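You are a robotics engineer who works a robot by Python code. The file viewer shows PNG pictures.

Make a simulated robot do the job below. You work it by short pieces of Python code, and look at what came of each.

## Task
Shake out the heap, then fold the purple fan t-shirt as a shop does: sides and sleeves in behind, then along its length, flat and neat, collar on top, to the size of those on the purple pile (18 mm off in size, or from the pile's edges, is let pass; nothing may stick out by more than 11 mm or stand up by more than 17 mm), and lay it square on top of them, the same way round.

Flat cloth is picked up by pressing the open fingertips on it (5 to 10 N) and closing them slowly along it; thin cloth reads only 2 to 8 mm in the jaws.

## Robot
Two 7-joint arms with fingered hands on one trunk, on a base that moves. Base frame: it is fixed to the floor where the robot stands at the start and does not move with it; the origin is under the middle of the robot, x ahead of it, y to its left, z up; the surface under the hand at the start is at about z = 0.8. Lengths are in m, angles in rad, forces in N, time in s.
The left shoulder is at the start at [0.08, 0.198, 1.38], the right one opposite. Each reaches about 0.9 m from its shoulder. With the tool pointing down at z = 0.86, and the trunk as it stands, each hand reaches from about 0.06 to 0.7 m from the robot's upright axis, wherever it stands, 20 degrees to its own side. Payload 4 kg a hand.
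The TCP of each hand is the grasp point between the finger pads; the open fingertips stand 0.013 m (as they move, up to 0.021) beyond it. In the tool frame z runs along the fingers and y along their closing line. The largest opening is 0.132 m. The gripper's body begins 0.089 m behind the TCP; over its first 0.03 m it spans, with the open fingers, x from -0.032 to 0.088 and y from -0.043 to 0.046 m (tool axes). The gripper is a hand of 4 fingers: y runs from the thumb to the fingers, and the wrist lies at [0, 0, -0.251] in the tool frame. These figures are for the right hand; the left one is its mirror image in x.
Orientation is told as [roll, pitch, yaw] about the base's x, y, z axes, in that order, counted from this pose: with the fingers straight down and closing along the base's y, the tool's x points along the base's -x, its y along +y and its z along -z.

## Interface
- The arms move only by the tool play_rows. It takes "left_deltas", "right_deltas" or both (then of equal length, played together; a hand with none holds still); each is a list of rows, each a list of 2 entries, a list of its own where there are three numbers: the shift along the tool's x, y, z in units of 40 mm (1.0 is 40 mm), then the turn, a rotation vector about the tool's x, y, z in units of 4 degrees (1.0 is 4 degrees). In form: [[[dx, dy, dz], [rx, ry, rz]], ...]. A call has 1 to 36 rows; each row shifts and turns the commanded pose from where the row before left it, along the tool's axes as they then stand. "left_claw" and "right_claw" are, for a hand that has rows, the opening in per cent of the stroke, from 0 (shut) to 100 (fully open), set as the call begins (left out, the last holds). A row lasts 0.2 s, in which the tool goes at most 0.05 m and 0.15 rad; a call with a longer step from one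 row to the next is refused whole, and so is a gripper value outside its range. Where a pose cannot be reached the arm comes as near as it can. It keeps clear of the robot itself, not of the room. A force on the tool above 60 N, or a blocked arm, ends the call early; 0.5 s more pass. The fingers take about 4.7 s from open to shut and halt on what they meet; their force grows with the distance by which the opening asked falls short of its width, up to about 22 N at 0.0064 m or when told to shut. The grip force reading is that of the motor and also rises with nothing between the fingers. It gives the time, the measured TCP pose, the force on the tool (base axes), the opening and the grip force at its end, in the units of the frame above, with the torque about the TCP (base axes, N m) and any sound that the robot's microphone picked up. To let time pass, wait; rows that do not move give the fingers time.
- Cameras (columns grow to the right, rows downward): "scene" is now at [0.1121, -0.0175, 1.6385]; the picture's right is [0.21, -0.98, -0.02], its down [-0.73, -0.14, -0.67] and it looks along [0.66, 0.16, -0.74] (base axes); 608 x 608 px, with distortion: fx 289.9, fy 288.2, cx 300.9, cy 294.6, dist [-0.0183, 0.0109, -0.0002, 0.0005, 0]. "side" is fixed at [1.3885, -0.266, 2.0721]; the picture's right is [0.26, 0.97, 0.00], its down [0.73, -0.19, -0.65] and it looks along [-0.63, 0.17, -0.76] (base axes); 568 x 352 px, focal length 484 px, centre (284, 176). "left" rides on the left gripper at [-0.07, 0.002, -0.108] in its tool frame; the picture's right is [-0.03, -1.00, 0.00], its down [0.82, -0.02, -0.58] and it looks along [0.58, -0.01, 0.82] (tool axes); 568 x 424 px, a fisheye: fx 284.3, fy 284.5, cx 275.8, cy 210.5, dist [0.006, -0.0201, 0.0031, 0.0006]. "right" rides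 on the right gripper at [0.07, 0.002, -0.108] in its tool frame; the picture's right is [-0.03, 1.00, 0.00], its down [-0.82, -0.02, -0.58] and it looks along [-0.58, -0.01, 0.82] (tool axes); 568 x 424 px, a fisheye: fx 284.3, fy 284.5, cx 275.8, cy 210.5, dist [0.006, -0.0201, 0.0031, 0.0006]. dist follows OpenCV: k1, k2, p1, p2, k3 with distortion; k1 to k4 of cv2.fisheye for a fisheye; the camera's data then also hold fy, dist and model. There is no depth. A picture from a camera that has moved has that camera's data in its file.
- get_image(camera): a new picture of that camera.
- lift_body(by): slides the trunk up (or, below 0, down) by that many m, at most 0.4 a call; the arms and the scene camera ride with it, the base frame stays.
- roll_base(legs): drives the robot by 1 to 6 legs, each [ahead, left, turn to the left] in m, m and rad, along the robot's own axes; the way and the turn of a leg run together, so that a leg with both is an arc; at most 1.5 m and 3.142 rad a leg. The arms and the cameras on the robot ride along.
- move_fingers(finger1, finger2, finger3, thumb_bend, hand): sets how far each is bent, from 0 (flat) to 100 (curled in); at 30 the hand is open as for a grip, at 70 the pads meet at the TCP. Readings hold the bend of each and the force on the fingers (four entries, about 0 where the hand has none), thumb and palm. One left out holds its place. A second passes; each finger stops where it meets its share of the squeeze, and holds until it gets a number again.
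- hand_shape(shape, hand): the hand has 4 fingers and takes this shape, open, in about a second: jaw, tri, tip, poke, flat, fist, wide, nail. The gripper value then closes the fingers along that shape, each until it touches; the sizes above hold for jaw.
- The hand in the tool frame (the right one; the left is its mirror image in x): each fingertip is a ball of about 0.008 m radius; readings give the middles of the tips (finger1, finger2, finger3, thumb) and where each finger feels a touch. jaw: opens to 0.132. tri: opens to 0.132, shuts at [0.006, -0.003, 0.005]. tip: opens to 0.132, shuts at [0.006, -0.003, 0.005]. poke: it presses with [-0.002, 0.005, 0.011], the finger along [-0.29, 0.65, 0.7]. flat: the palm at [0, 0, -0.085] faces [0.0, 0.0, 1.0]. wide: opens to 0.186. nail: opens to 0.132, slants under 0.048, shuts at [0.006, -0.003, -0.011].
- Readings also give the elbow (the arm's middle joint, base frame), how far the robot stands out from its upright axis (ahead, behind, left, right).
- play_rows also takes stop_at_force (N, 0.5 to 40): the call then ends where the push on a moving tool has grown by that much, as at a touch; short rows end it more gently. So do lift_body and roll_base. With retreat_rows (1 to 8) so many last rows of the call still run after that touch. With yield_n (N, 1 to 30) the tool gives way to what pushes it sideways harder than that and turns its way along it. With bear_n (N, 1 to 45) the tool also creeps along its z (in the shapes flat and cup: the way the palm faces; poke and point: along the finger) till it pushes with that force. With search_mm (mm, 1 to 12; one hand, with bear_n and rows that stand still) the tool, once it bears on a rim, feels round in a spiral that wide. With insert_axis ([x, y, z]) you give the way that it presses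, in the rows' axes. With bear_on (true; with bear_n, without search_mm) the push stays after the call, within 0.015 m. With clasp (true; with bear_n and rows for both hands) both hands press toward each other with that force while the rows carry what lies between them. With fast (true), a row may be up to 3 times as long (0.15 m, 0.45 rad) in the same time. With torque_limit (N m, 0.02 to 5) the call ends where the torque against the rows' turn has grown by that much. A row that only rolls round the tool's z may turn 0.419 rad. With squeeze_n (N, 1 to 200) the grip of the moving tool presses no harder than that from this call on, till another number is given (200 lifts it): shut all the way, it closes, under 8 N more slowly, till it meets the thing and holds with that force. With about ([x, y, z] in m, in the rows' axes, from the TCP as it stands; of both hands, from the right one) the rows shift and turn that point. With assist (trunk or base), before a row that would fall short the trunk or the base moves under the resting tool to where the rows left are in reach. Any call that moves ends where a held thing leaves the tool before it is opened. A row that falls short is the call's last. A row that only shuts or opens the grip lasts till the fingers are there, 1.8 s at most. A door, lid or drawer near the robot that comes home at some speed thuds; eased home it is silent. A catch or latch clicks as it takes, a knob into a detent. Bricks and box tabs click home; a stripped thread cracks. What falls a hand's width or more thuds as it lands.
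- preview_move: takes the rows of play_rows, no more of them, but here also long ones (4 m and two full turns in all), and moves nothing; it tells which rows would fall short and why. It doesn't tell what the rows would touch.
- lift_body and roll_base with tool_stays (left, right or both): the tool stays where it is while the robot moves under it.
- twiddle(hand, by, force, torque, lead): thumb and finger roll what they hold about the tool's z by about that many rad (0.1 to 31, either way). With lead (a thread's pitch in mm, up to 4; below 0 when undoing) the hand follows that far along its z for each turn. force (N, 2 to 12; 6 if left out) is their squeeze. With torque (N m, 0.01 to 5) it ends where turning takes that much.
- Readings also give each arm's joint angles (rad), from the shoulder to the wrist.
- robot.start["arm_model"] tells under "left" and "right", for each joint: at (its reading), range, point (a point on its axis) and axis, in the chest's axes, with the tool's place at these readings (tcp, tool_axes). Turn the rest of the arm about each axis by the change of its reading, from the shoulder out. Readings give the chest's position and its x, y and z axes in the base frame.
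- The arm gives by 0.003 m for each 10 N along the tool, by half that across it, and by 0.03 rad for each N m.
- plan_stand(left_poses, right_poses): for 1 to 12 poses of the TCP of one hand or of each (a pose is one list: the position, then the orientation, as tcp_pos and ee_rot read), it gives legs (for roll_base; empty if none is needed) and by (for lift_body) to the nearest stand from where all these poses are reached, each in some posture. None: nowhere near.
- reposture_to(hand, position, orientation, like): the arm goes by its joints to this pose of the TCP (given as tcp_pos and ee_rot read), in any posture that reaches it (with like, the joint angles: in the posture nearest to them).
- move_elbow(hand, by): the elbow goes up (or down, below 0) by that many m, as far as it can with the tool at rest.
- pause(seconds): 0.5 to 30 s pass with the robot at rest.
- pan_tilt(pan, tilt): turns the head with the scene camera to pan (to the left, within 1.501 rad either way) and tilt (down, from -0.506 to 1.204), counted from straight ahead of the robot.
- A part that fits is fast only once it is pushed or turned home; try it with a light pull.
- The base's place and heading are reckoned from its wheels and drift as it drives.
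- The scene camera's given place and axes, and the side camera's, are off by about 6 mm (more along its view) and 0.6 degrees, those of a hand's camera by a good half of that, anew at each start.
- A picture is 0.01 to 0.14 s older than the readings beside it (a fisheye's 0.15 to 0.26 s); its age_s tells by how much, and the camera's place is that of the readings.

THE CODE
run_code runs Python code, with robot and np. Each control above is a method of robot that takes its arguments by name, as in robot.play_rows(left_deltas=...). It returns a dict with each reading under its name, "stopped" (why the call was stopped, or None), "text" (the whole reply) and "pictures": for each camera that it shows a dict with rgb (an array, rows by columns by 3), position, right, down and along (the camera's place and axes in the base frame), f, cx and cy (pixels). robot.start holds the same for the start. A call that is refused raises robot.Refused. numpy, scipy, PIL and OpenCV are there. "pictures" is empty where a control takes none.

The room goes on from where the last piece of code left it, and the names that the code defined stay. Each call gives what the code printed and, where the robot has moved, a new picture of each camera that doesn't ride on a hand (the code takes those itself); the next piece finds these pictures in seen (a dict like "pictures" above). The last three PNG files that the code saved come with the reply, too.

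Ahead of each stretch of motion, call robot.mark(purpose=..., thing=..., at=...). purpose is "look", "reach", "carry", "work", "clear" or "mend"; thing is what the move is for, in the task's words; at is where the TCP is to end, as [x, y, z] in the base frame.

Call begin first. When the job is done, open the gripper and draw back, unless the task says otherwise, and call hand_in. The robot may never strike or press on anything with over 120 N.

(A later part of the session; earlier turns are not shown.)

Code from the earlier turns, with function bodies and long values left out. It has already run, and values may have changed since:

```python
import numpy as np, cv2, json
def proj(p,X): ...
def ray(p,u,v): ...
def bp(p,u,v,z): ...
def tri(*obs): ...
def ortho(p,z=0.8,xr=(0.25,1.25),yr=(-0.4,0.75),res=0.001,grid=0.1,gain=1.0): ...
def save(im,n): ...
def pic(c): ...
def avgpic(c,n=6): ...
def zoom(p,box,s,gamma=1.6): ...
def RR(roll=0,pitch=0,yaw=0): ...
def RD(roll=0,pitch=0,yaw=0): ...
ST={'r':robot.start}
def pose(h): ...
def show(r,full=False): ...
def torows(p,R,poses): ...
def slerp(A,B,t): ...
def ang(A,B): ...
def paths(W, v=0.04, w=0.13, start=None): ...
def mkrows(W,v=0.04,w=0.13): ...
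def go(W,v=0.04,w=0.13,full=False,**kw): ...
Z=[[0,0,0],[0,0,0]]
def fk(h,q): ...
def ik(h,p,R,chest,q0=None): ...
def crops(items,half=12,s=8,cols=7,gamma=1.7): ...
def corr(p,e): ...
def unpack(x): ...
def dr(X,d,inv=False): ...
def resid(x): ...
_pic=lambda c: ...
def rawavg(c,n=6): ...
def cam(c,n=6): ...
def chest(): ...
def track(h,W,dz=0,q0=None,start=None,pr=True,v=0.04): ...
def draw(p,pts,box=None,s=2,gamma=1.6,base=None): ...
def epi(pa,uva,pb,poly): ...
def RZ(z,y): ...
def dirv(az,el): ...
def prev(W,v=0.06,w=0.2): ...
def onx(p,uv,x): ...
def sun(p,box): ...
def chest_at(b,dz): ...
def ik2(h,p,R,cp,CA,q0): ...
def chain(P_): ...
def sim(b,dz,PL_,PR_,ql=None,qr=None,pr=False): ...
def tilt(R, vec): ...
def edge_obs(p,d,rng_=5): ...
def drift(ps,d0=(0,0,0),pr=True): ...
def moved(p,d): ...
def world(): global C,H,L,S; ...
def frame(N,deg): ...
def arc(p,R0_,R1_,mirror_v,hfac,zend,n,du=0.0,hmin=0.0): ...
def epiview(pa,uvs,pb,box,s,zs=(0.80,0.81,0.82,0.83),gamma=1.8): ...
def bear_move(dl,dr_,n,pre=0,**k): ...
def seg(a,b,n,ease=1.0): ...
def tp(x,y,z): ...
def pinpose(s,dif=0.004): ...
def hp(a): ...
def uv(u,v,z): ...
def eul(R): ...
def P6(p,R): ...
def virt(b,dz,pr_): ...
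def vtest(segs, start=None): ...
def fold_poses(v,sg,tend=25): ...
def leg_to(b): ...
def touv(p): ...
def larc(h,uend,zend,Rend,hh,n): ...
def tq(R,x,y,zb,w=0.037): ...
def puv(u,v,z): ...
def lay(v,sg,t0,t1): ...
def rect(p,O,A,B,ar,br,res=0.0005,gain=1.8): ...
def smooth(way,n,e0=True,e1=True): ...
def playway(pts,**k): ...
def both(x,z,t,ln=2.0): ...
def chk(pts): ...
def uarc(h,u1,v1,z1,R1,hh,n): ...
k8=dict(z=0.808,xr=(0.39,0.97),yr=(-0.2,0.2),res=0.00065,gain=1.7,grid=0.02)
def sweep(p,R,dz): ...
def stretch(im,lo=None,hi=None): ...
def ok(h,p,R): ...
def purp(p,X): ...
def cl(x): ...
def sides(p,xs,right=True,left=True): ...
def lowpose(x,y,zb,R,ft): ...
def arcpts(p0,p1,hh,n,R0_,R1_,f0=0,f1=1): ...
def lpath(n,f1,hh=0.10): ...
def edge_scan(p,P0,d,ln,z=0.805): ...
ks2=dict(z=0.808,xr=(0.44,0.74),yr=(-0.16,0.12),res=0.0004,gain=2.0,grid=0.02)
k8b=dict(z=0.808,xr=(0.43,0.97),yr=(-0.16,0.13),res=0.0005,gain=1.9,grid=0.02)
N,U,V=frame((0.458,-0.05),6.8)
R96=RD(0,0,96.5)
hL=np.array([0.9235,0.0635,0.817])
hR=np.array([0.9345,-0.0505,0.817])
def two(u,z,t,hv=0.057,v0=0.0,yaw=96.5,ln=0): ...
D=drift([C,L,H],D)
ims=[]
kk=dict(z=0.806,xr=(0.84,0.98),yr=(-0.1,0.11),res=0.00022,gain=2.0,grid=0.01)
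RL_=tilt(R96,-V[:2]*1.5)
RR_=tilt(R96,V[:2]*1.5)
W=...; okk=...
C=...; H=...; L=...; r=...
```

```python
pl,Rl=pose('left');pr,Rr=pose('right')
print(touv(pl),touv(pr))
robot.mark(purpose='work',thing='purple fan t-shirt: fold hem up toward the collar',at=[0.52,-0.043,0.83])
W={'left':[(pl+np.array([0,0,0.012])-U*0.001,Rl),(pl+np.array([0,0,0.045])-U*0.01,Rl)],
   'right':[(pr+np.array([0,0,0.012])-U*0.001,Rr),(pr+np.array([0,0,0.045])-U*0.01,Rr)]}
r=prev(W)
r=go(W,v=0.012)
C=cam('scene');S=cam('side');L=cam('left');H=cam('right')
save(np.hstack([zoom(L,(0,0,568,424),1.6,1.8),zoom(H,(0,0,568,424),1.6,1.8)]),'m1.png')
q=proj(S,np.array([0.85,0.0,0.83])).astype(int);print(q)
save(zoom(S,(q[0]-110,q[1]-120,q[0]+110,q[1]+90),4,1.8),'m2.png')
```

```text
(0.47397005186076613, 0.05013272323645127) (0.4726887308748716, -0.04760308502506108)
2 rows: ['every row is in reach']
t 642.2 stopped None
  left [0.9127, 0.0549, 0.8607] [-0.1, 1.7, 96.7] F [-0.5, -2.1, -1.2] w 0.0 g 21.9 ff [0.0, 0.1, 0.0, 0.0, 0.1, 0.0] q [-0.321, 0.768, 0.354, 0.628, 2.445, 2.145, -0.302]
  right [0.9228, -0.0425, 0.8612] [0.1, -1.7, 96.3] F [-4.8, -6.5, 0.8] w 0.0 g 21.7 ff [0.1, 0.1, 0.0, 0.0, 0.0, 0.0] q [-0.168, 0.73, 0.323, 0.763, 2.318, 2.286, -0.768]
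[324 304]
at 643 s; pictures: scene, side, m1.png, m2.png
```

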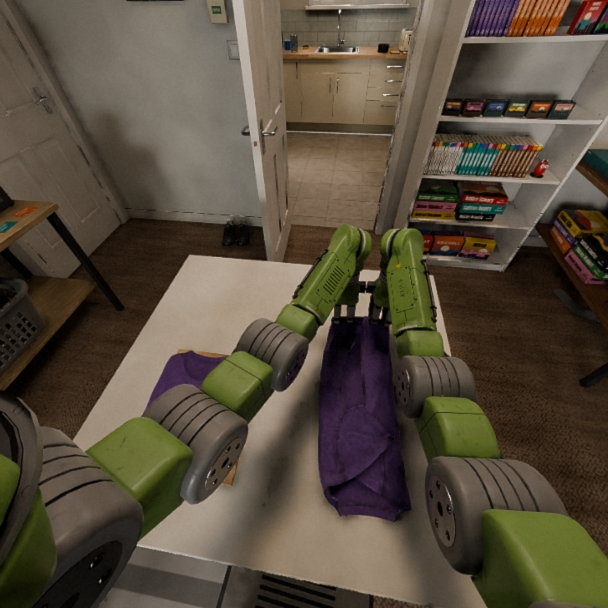

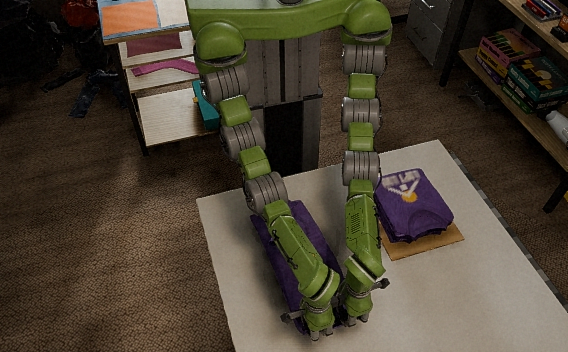

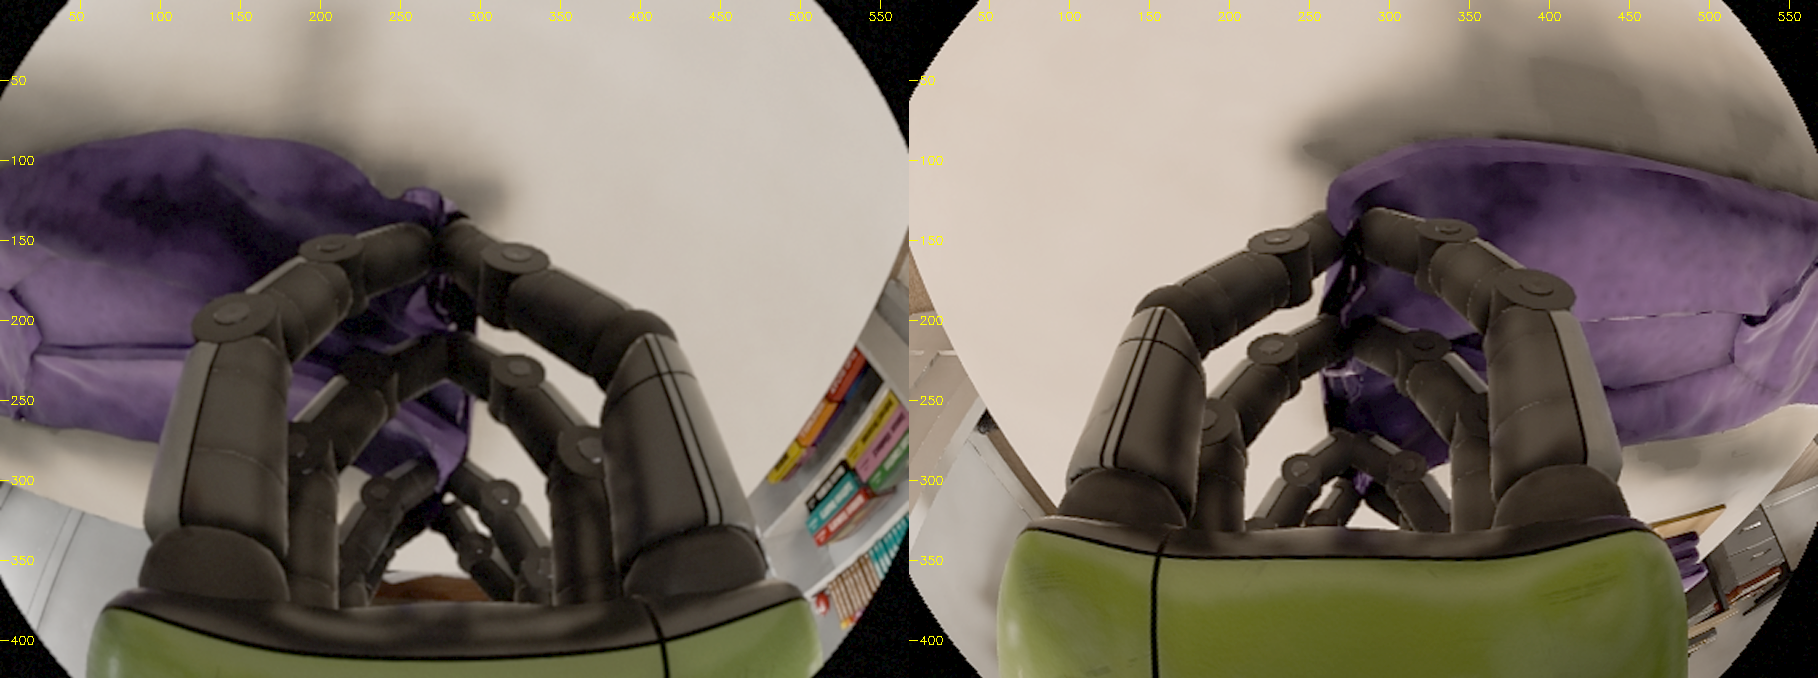

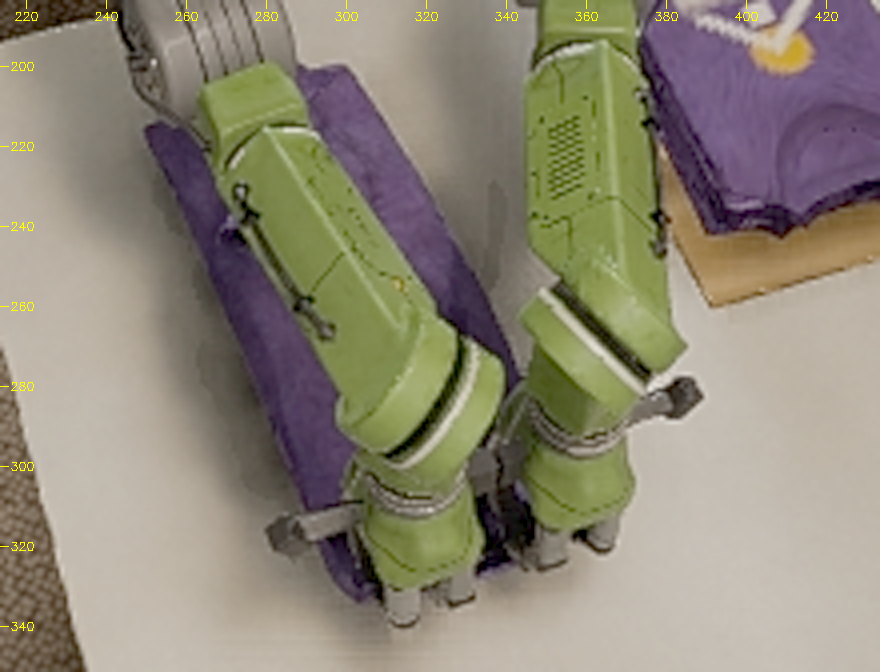

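```python
save(np.hstack([zoom(L,(190,70,340,330),4,2.4),zoom(H,(210,70,360,330),4,2.4)]),'m3.png')
save(zoom(C,(300,280,420,400),7,2.2),'m4.png')
save(zoom(S,(285,290,375,350),10,2.2),'m5.png')
```

```text
at 643 s; pictures: m3.png, m4.png, m5.png
```

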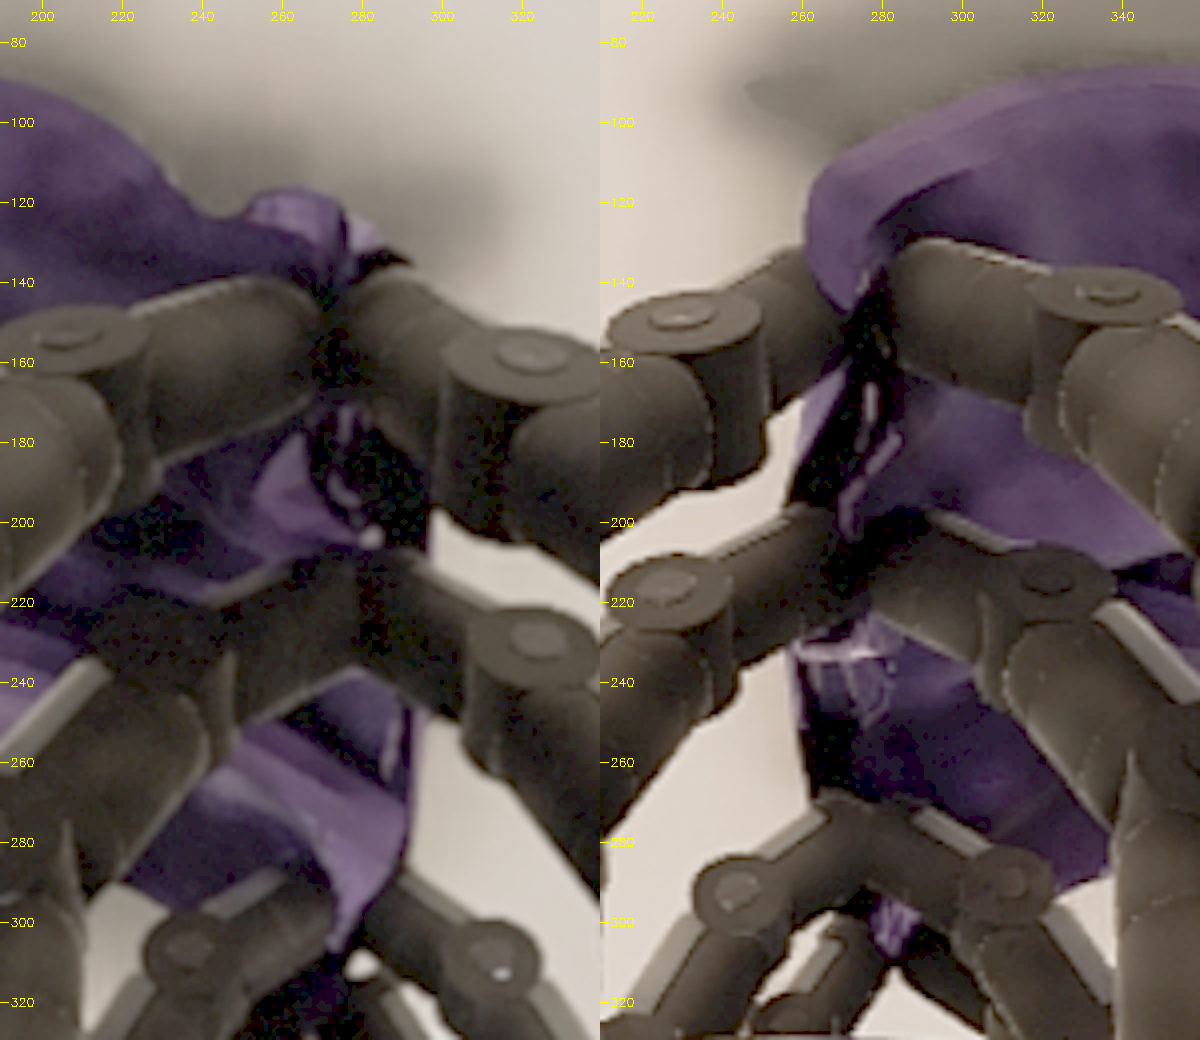

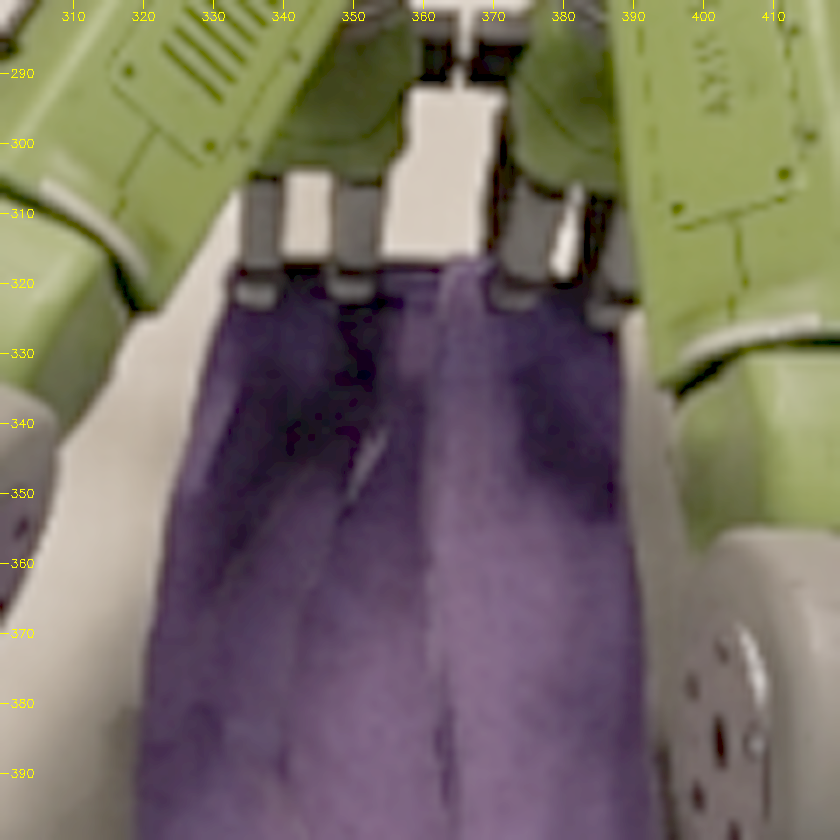

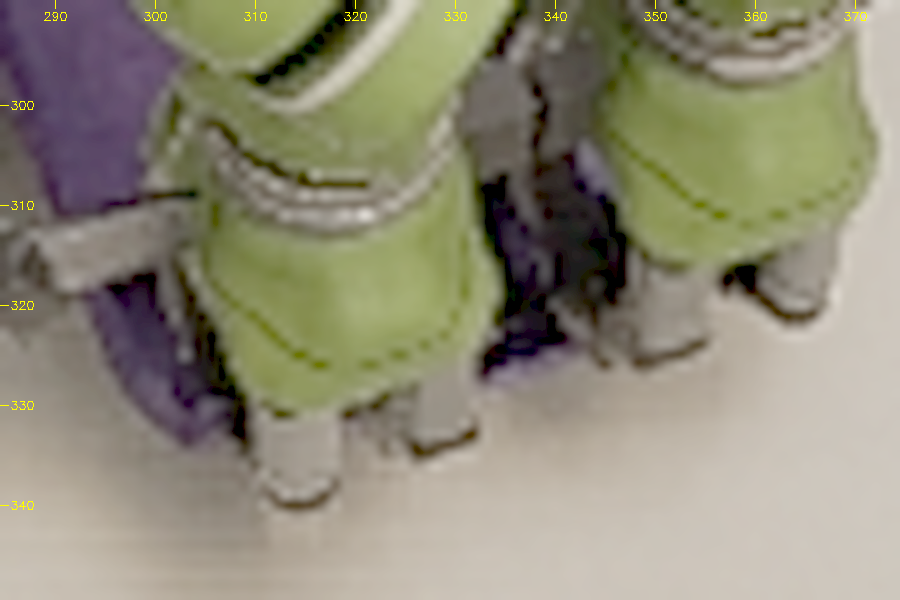

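```python
eL,eR=two(0.07,0.845,18,hv=0.049,v0=0.002,yaw=96.5,ln=1.5)
print(eL[0],eR[0])
W={h:arcpts(pose(h)[0],e[0],0.085,26,pose(h)[1],e[1]) for h,e in(('left',eL),('right',eR))}
rowsL=torows(*pose('left'),W['left']);rowsR=torows(*pose('right'),W['right'])
r=robot.preview_move(left_deltas=rowsL,right_deltas=rowsR);print([l[:250] for l in r['text'].split('\n') if 'fingertips' not in l])
print(max(np.linalg.norm(x[0]) for x in rowsL)*0.04)
```

```text
[0.5215 0.0089 0.845 ] [ 0.5331 -0.0884  0.845 ]
['every row is in reach']
0.023793235004933654
at 643 s; pictures: scene, side
```

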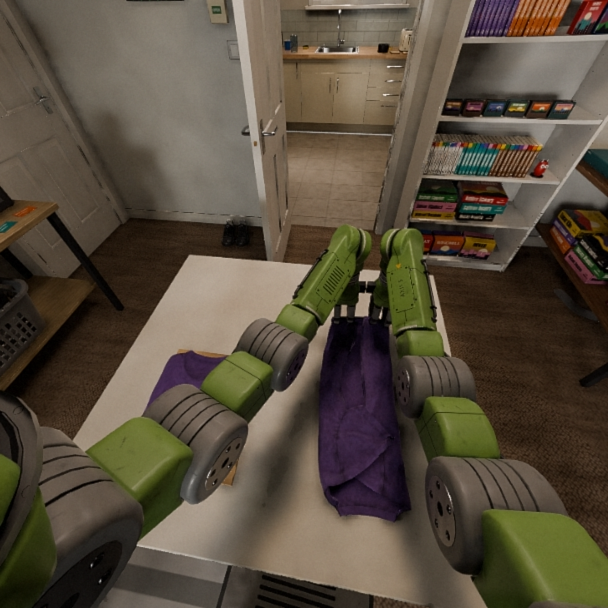

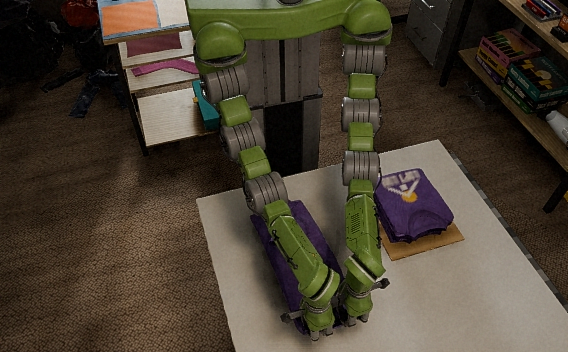

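```python
W={h:arcpts(pose(h)[0],e[0],0.085,32,pose(h)[1],e[1]) for h,e in(('left',eL),('right',eR))}
rowsL=torows(*pose('left'),W['left']);rowsR=torows(*pose('right'),W['right'])
r=show(robot.play_rows(left_deltas=rowsL,right_deltas=rowsR))
C=cam('scene');S=cam('side');L=cam('left');H=cam('right')
save(np.hstack([zoom(L,(0,0,568,424),1.6,1.8),zoom(H,(0,0,568,424),1.6,1.8)]),'m6.png')
save(np.hstack([ortho(C,**k8),ortho(S,**k8)]),'m7.png')
```

```text
t 650.2 stopped None
  left [0.5196, 0.0111, 0.8467] [-18.0, 1.2, 95.9] F [-0.2, -4.2, 1.5] w 0.0 g 22.3 ff [0.0, 0.1, 0.0, 0.1, 0.0, 0.0] q [-1.196, -0.752, 1.033, 1.744, 1.923, 2.407, 0.272]
  right [0.5323, -0.0878, 0.8449] [-18.2, -1.9, 96.6] F [-4.1, -4.1, 0.3] w 0.0 g 21.7 ff [0.0, 0.0, 0.0, 0.1, 0.0, 0.1] q [-0.387, -0.798, 0.279, 2.567, 2.309, 2.166, -0.503]
at 650 s; pictures: scene, side, m6.png, m7.png
```

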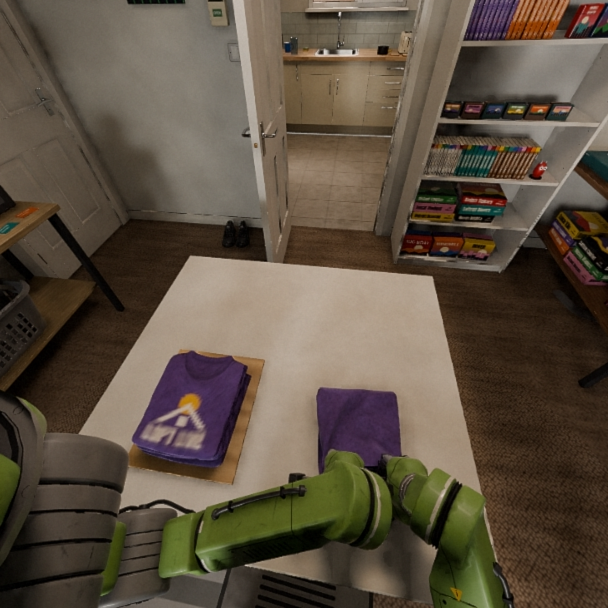

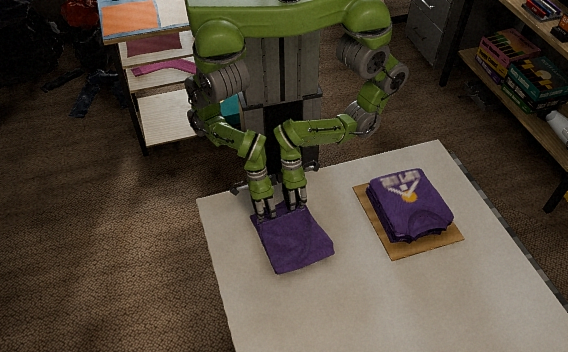

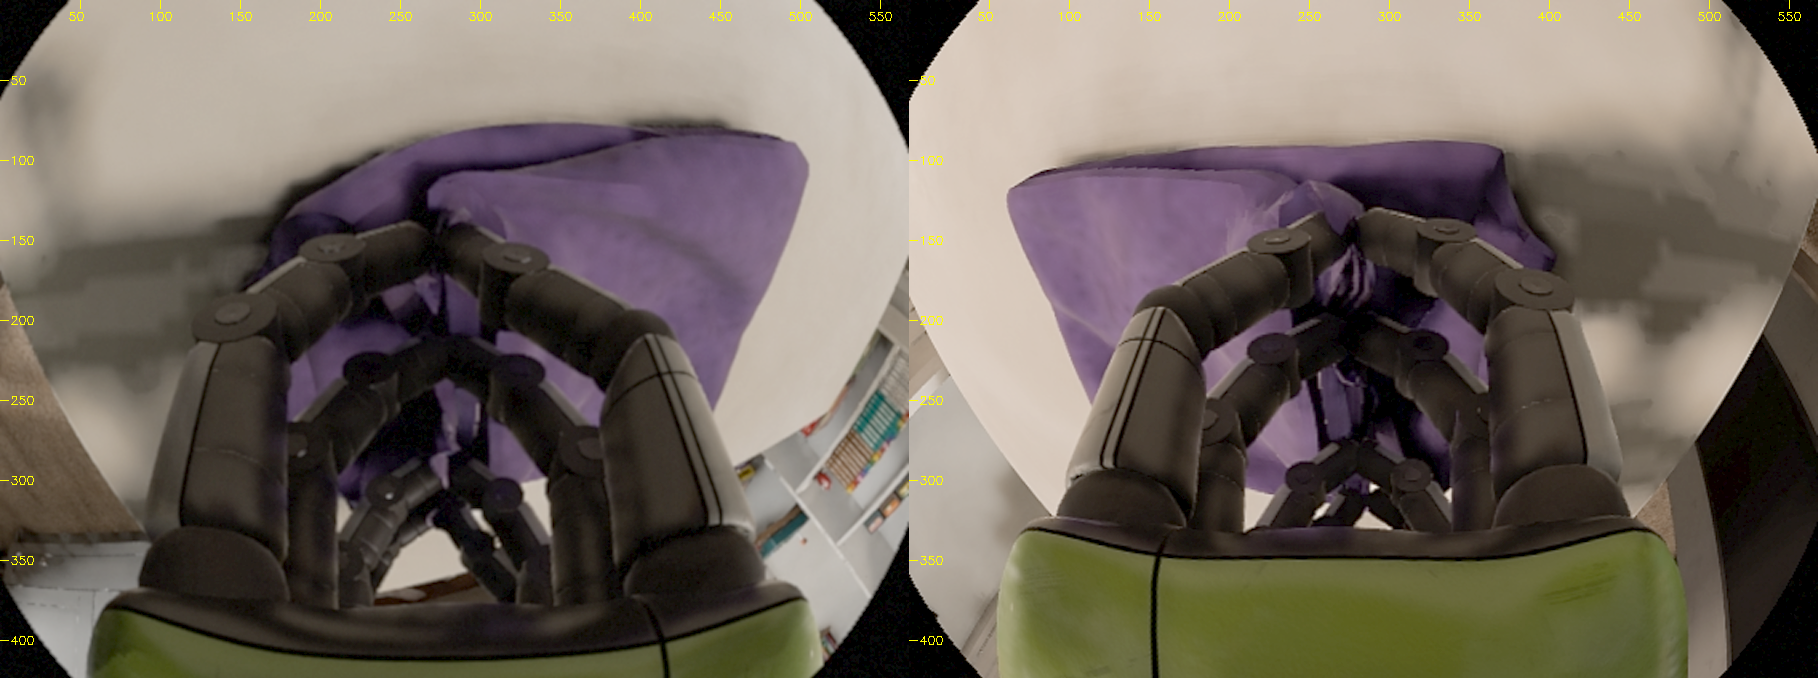

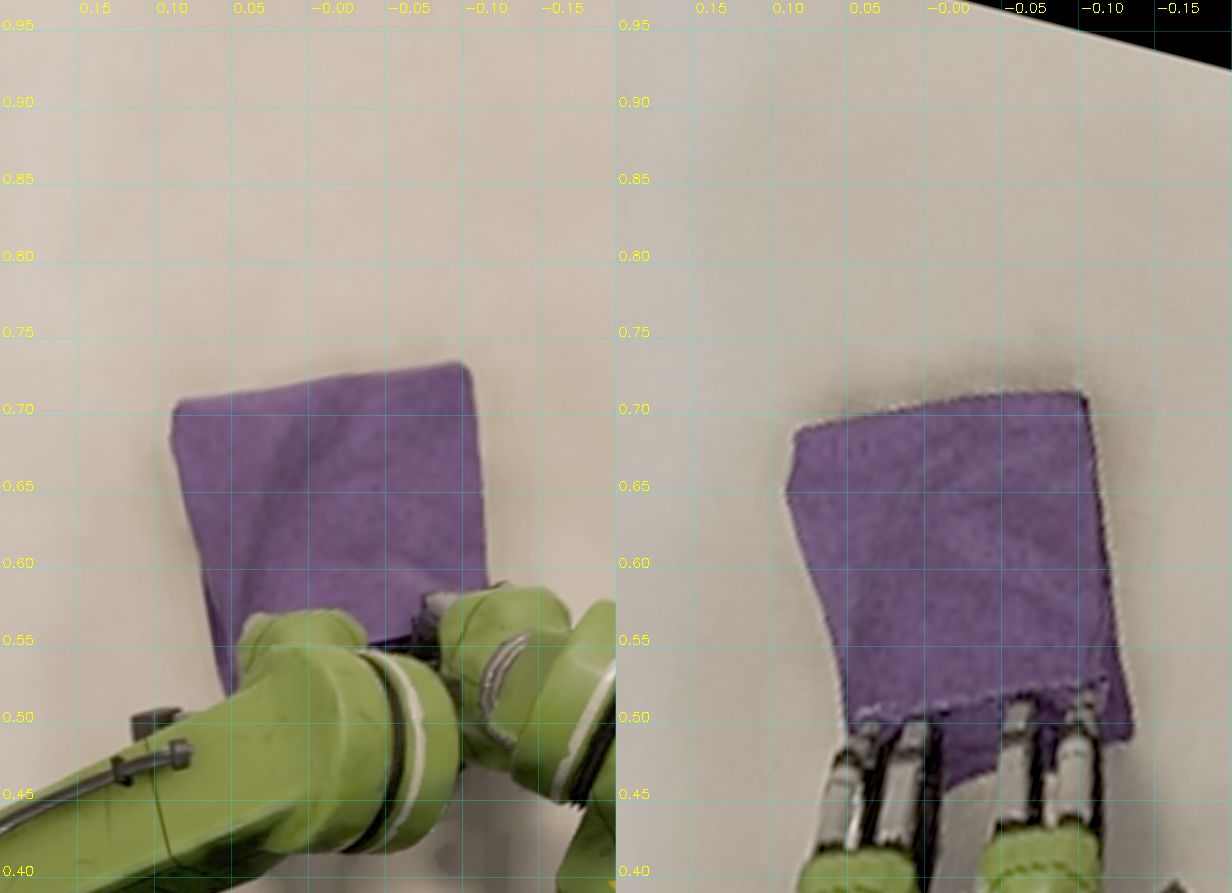

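```python
O=uv(0,0,0.810)
ims=[rect(p,O,U,V,(-0.03,0.30),(-0.13,0.13),res=0.00055,gain=1.9) for p in (C,S,L,H)]
save(np.hstack(ims),'m8.png')
for p in (C,S,L,H): print(touv(p['position']),p['position'][2])
```

```text
(-0.060080533310183135, 0.11061938718006434) 1.5195972796802821
(0.8996762054760756, -0.3247699835682483) 2.072718957246256
(0.03437321922651515, 0.12600616762815026) 0.9456737532269436
(0.03067184635190736, -0.1206794305002373) 0.9540108714891754
at 650 s; pictures: m8.png
```

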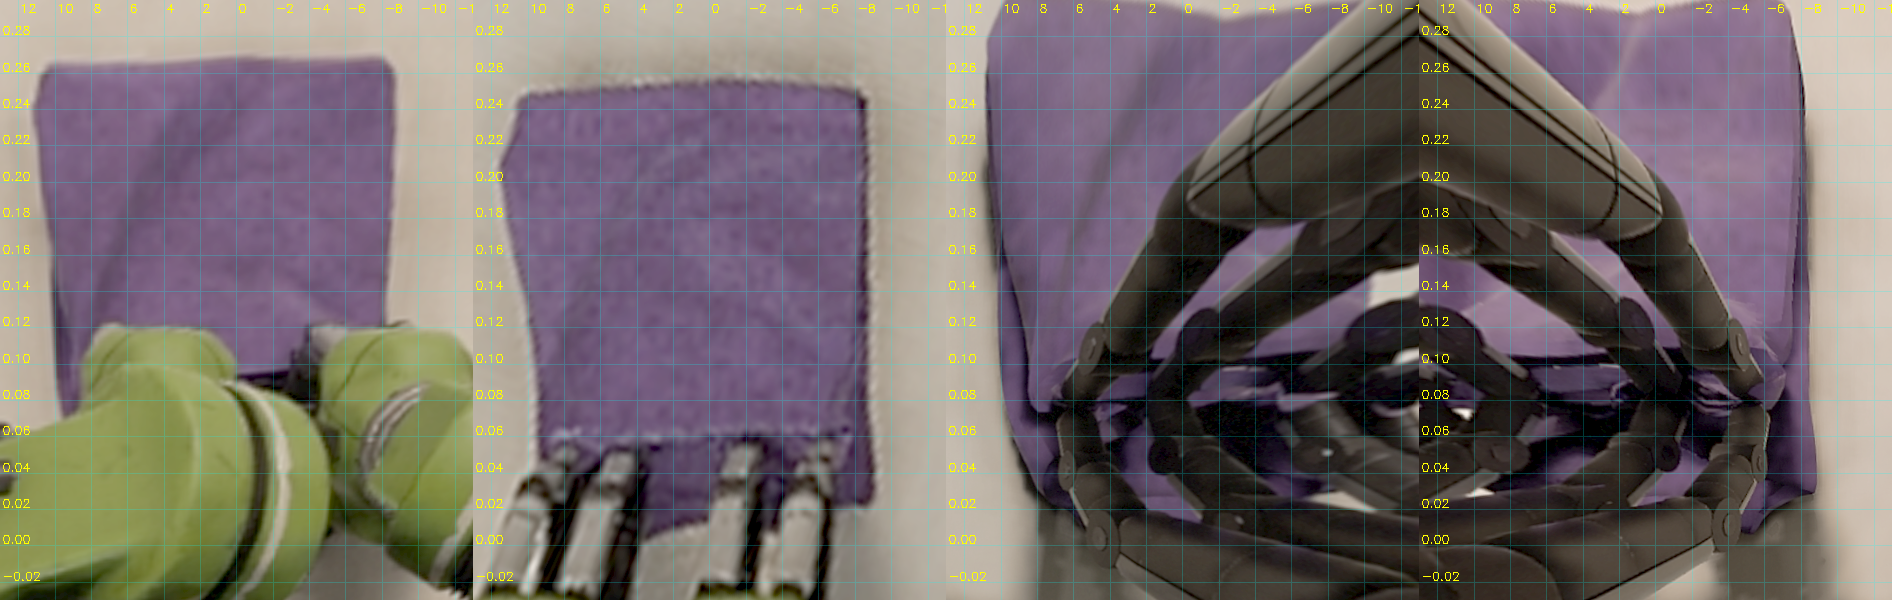

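```python
eL,eR=two(0.05,0.835,20,hv=0.0495,v0=0.001,yaw=96.5,ln=1.5)
W={'left':[eL],'right':[eR]}
r=prev(W)
if 'every row' in r['text']:
    go(W,v=0.006)
C=cam('scene');S=cam('side');L=cam('left');H=cam('right')
save(np.hstack([zoom(L,(0,0,568,424),1.6,1.8),zoom(H,(0,0,568,424),1.6,1.8)]),'m9.png')
ims=[rect(p,O,U,V,(-0.03,0.30),(-0.13,0.13),res=0.00055,gain=1.9) for p in (C,S,L,H)]
save(np.hstack(ims),'m10.png')
for p in (C,S,L,H): print(touv(p['position']),p['position'][2])
```

```text
1 rows: ['every row is in reach']
t 651.7 stopped None
  left [0.5016, 0.007, 0.8351] [-20.1, 1.7, 96.0] F [1.1, -3.9, 0.8] w 0.0 g 21.8 ff [0.0, 0.0, 0.0, 0.1, 0.0, 0.0] q [-1.3, -0.745, 0.97, 1.768, 1.902, 2.37, 0.396]
  right [0.5138, -0.0918, 0.8348] [-19.9, -1.8, 97.0] F [-3.9, -4.1, 0.2] w 0.0 g 22.0 ff [0.0, 0.0, 0.0, 0.0, 0.1, 0.1] q [-0.438, -0.941, 0.288, 2.569, 2.417, 1.93, -0.321]
(-0.060414585843935116, 0.11035648473610105) 1.5196974670617986
(0.8996762054760756, -0.3247699835682483) 2.072718957246256
(0.012157967216868577, 0.12421931380160374) 0.9319738010595974
(0.009037975153247549, -0.12275992758991676) 0.9425139807482014
at 652 s; pictures: scene, side, m9.png, m10.png
```

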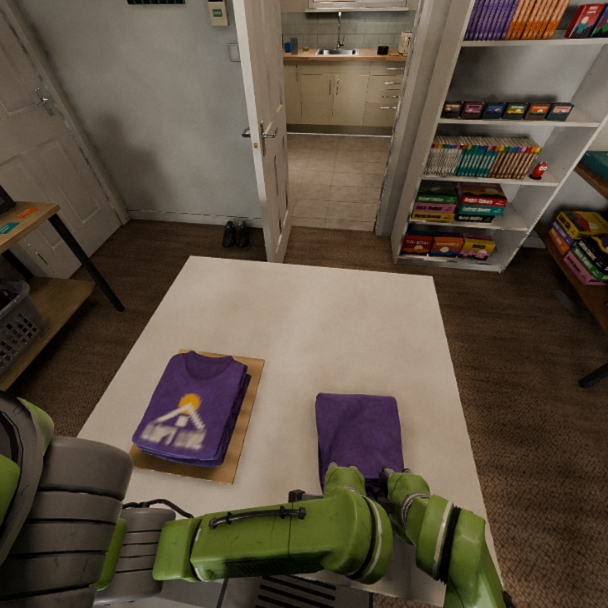

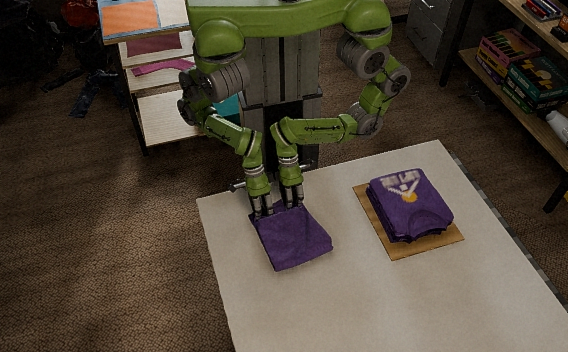

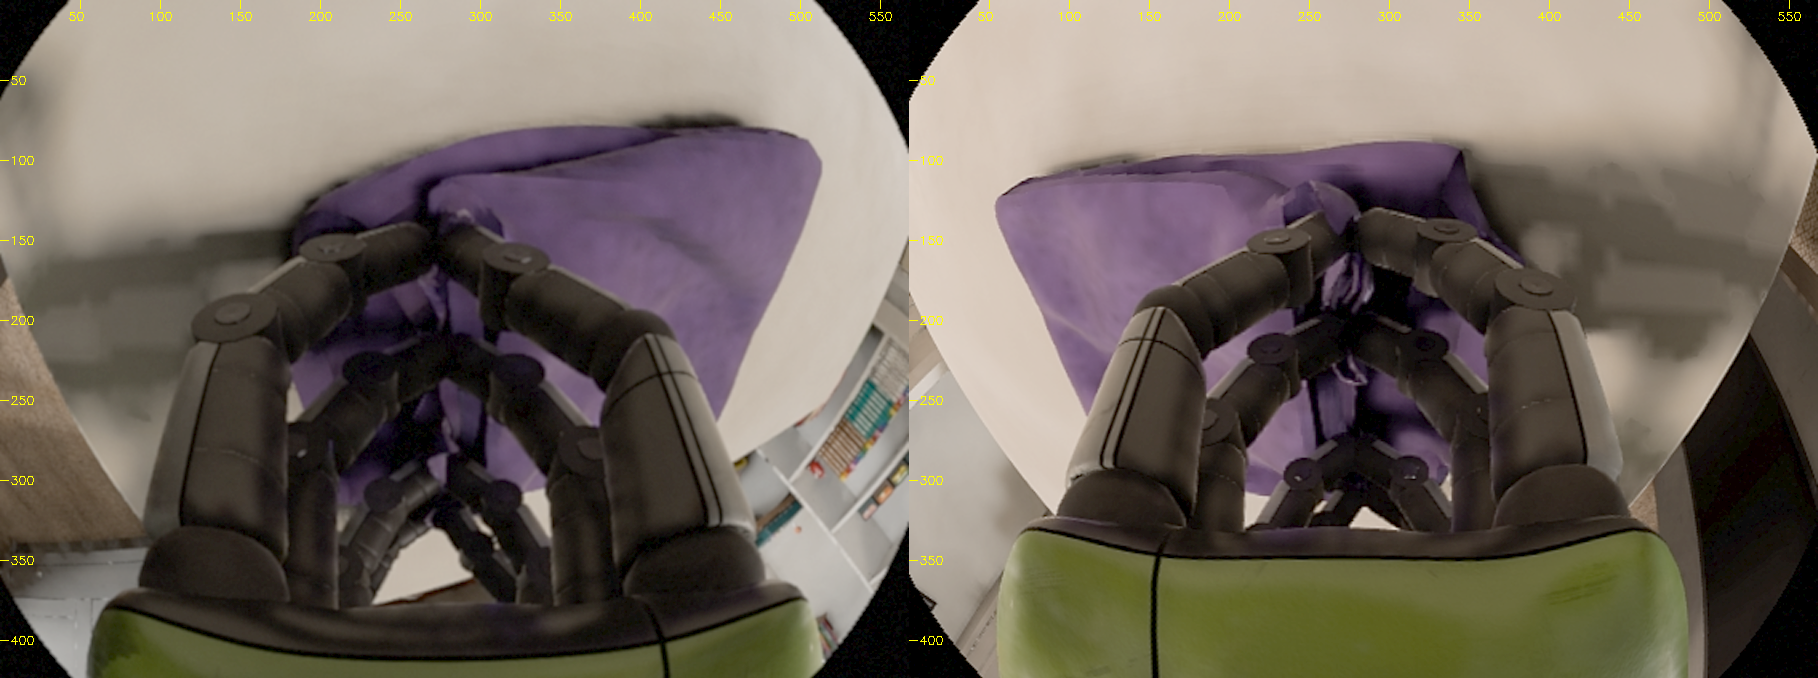

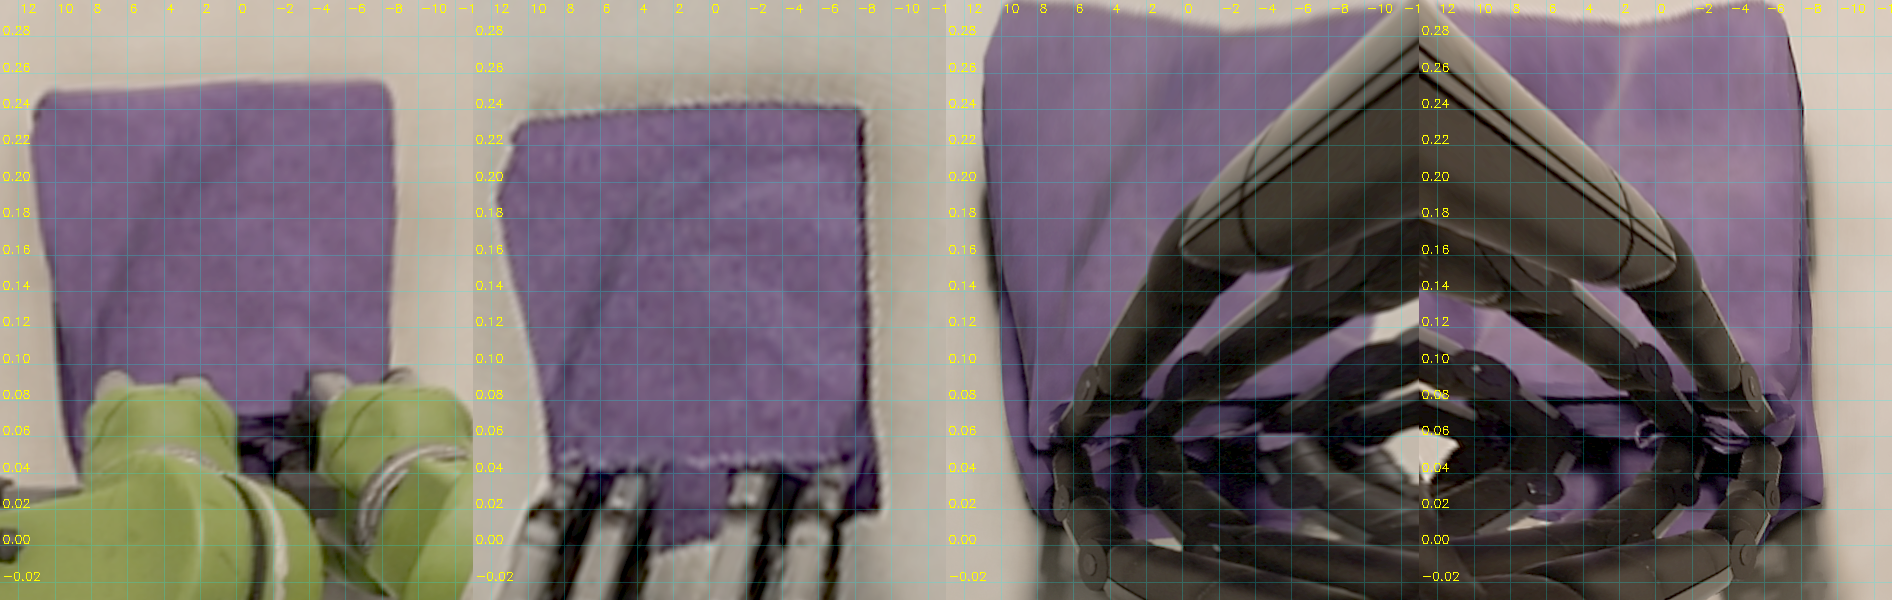

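```python
save(np.hstack([zoom(L,(200,80,350,330),4,2.6),zoom(H,(200,80,350,330),4,2.6)]),'m11.png')
q=proj(S,uv(0.05,0,0.83)).astype(int);print(q)
a=zoom(S,(q[0]-40,q[1]-30,q[0]+40,q[1]+30),11,2.2)
q=proj(C,uv(0.05,0,0.83)).astype(int);print(q)
b=zoom(C,(q[0]-40,q[1]-30,q[0]+40,q[1]+30),11,2.2)
save(np.hstack([a,b]),'m12.png')
```

```text
[278 209]
[366 488]
at 652 s; pictures: m11.png, m12.png
```

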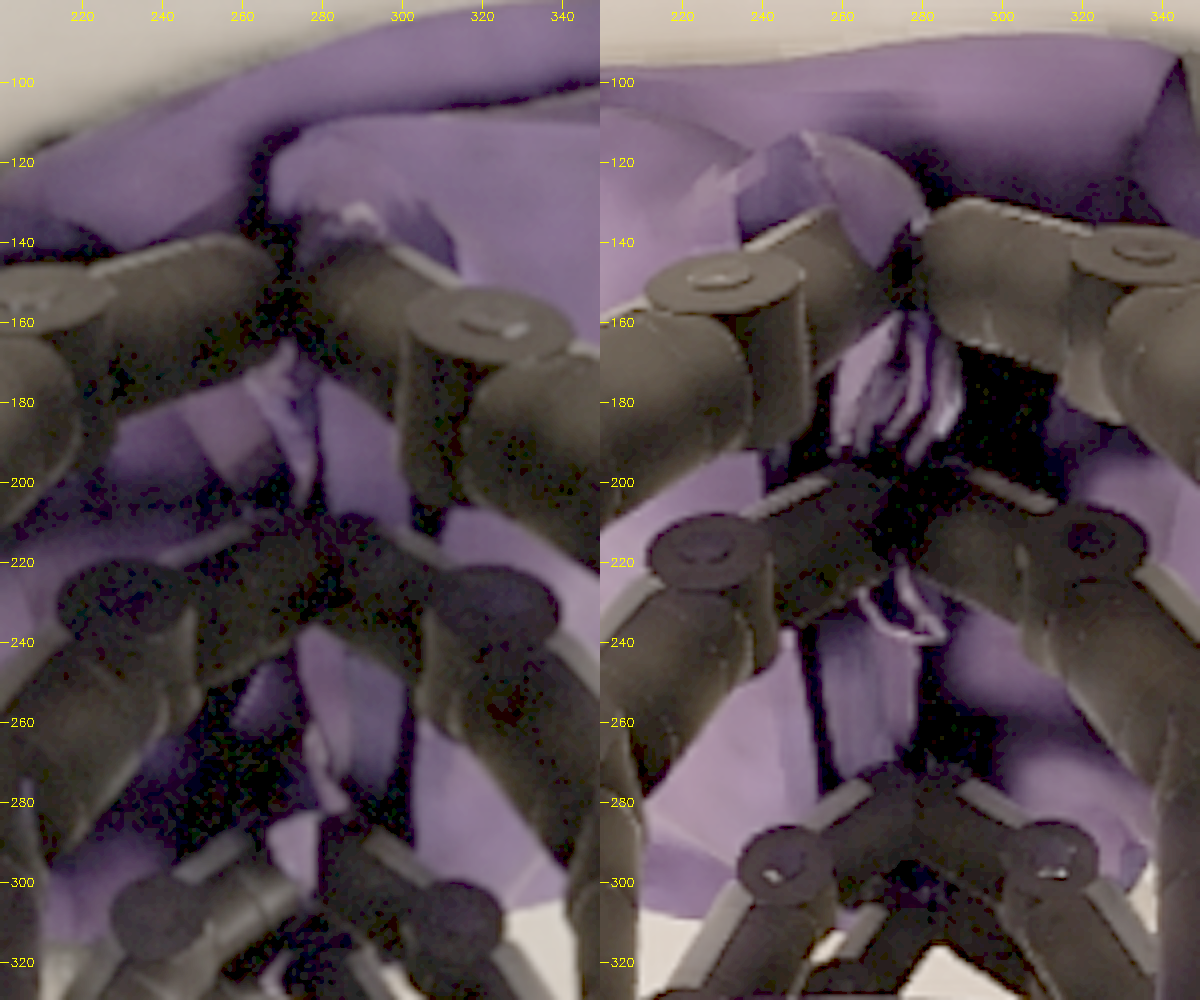

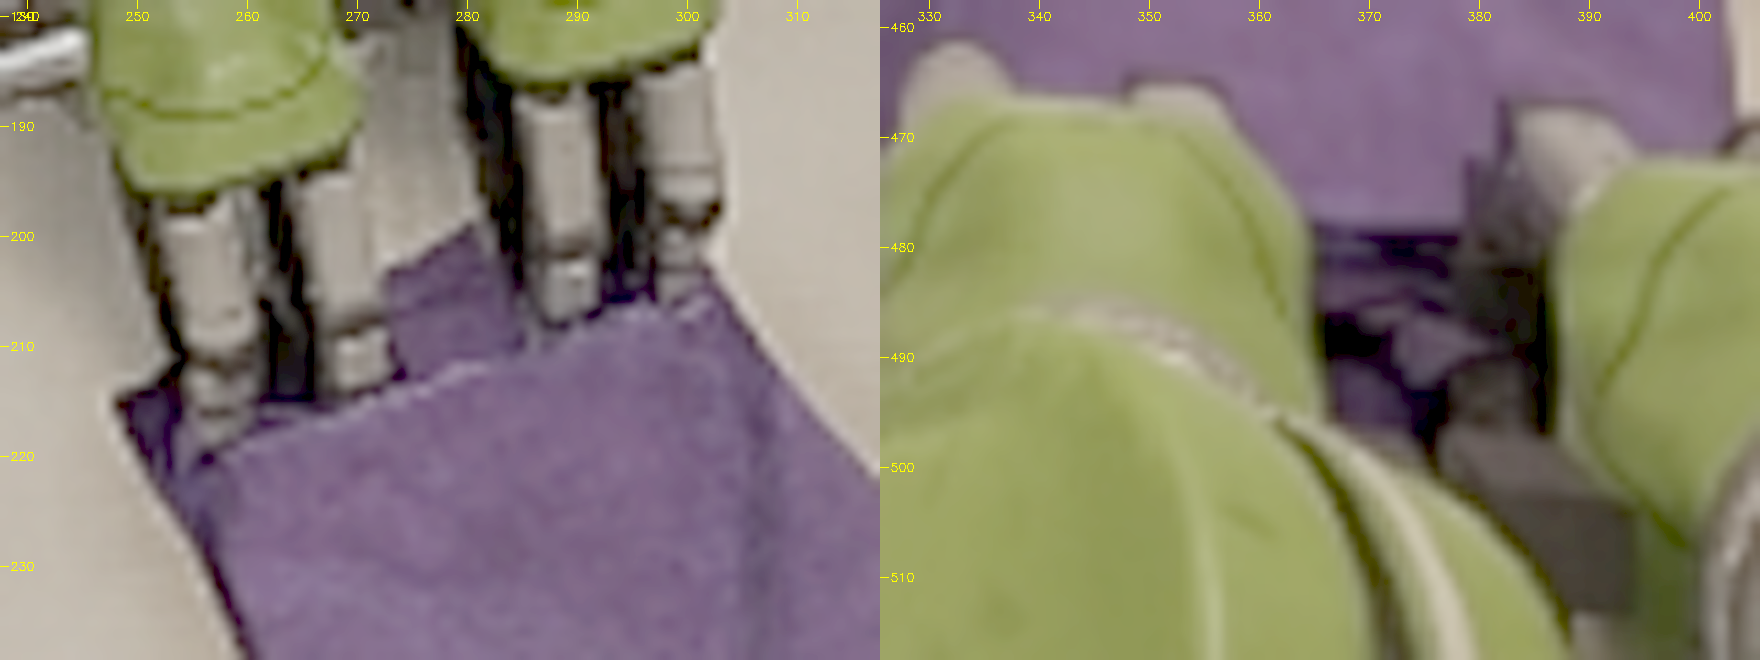

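```python
robot.mark(purpose='clear',thing='purple fan t-shirt hem',at=[0.49,-0.045,0.90])
pl,Rl=pose('left');pr,Rr=pose('right')
rows={}
for h,(p,R) in (('left',(pl,Rl)),('right',(pr,Rr))):
    ps=[(p,R)]+[(p-U*0.013*k/5+np.array([0,0,0.011*k/5]),R) for k in range(1,6)]
    ps+=[(p-U*(0.013+0.004*k/3)+np.array([0,0,0.011+0.02*k/3]),R) for k in range(1,4)]
    rows[h+'_deltas']=torows(p,R,ps)
r=robot.preview_move(**rows);print([l[:250] for l in r['text'].split('\n') if 'fingertips' not in l])
if 'every row' in r['text']:
    show(robot.play_rows(**rows,left_claw=22,right_claw=22))
C=cam('scene');S=cam('side');L=cam('left');H=cam('right')
save(np.hstack([zoom(L,(0,0,568,424),1.6,1.8),zoom(H,(0,0,568,424),1.6,1.8)]),'m13.png')
ims=[rect(p,O,U,V,(-0.03,0.30),(-0.13,0.13),res=0.00055,gain=1.9) for p in (C,S,L,H)]
save(np.hstack(ims),'m14.png')
```

```text
['right hand would fall short: row 9 (row 9: joint 2, 4 at its end (1 is at the shoulder); short by 0.008 m and 0.0 rad; the last pose is in reach with the trunk moved by 0.05 m; with assist the robot looks for a place from which the rows are in reach)']
at 652 s; pictures: scene, side, m13.png, m14.png
```

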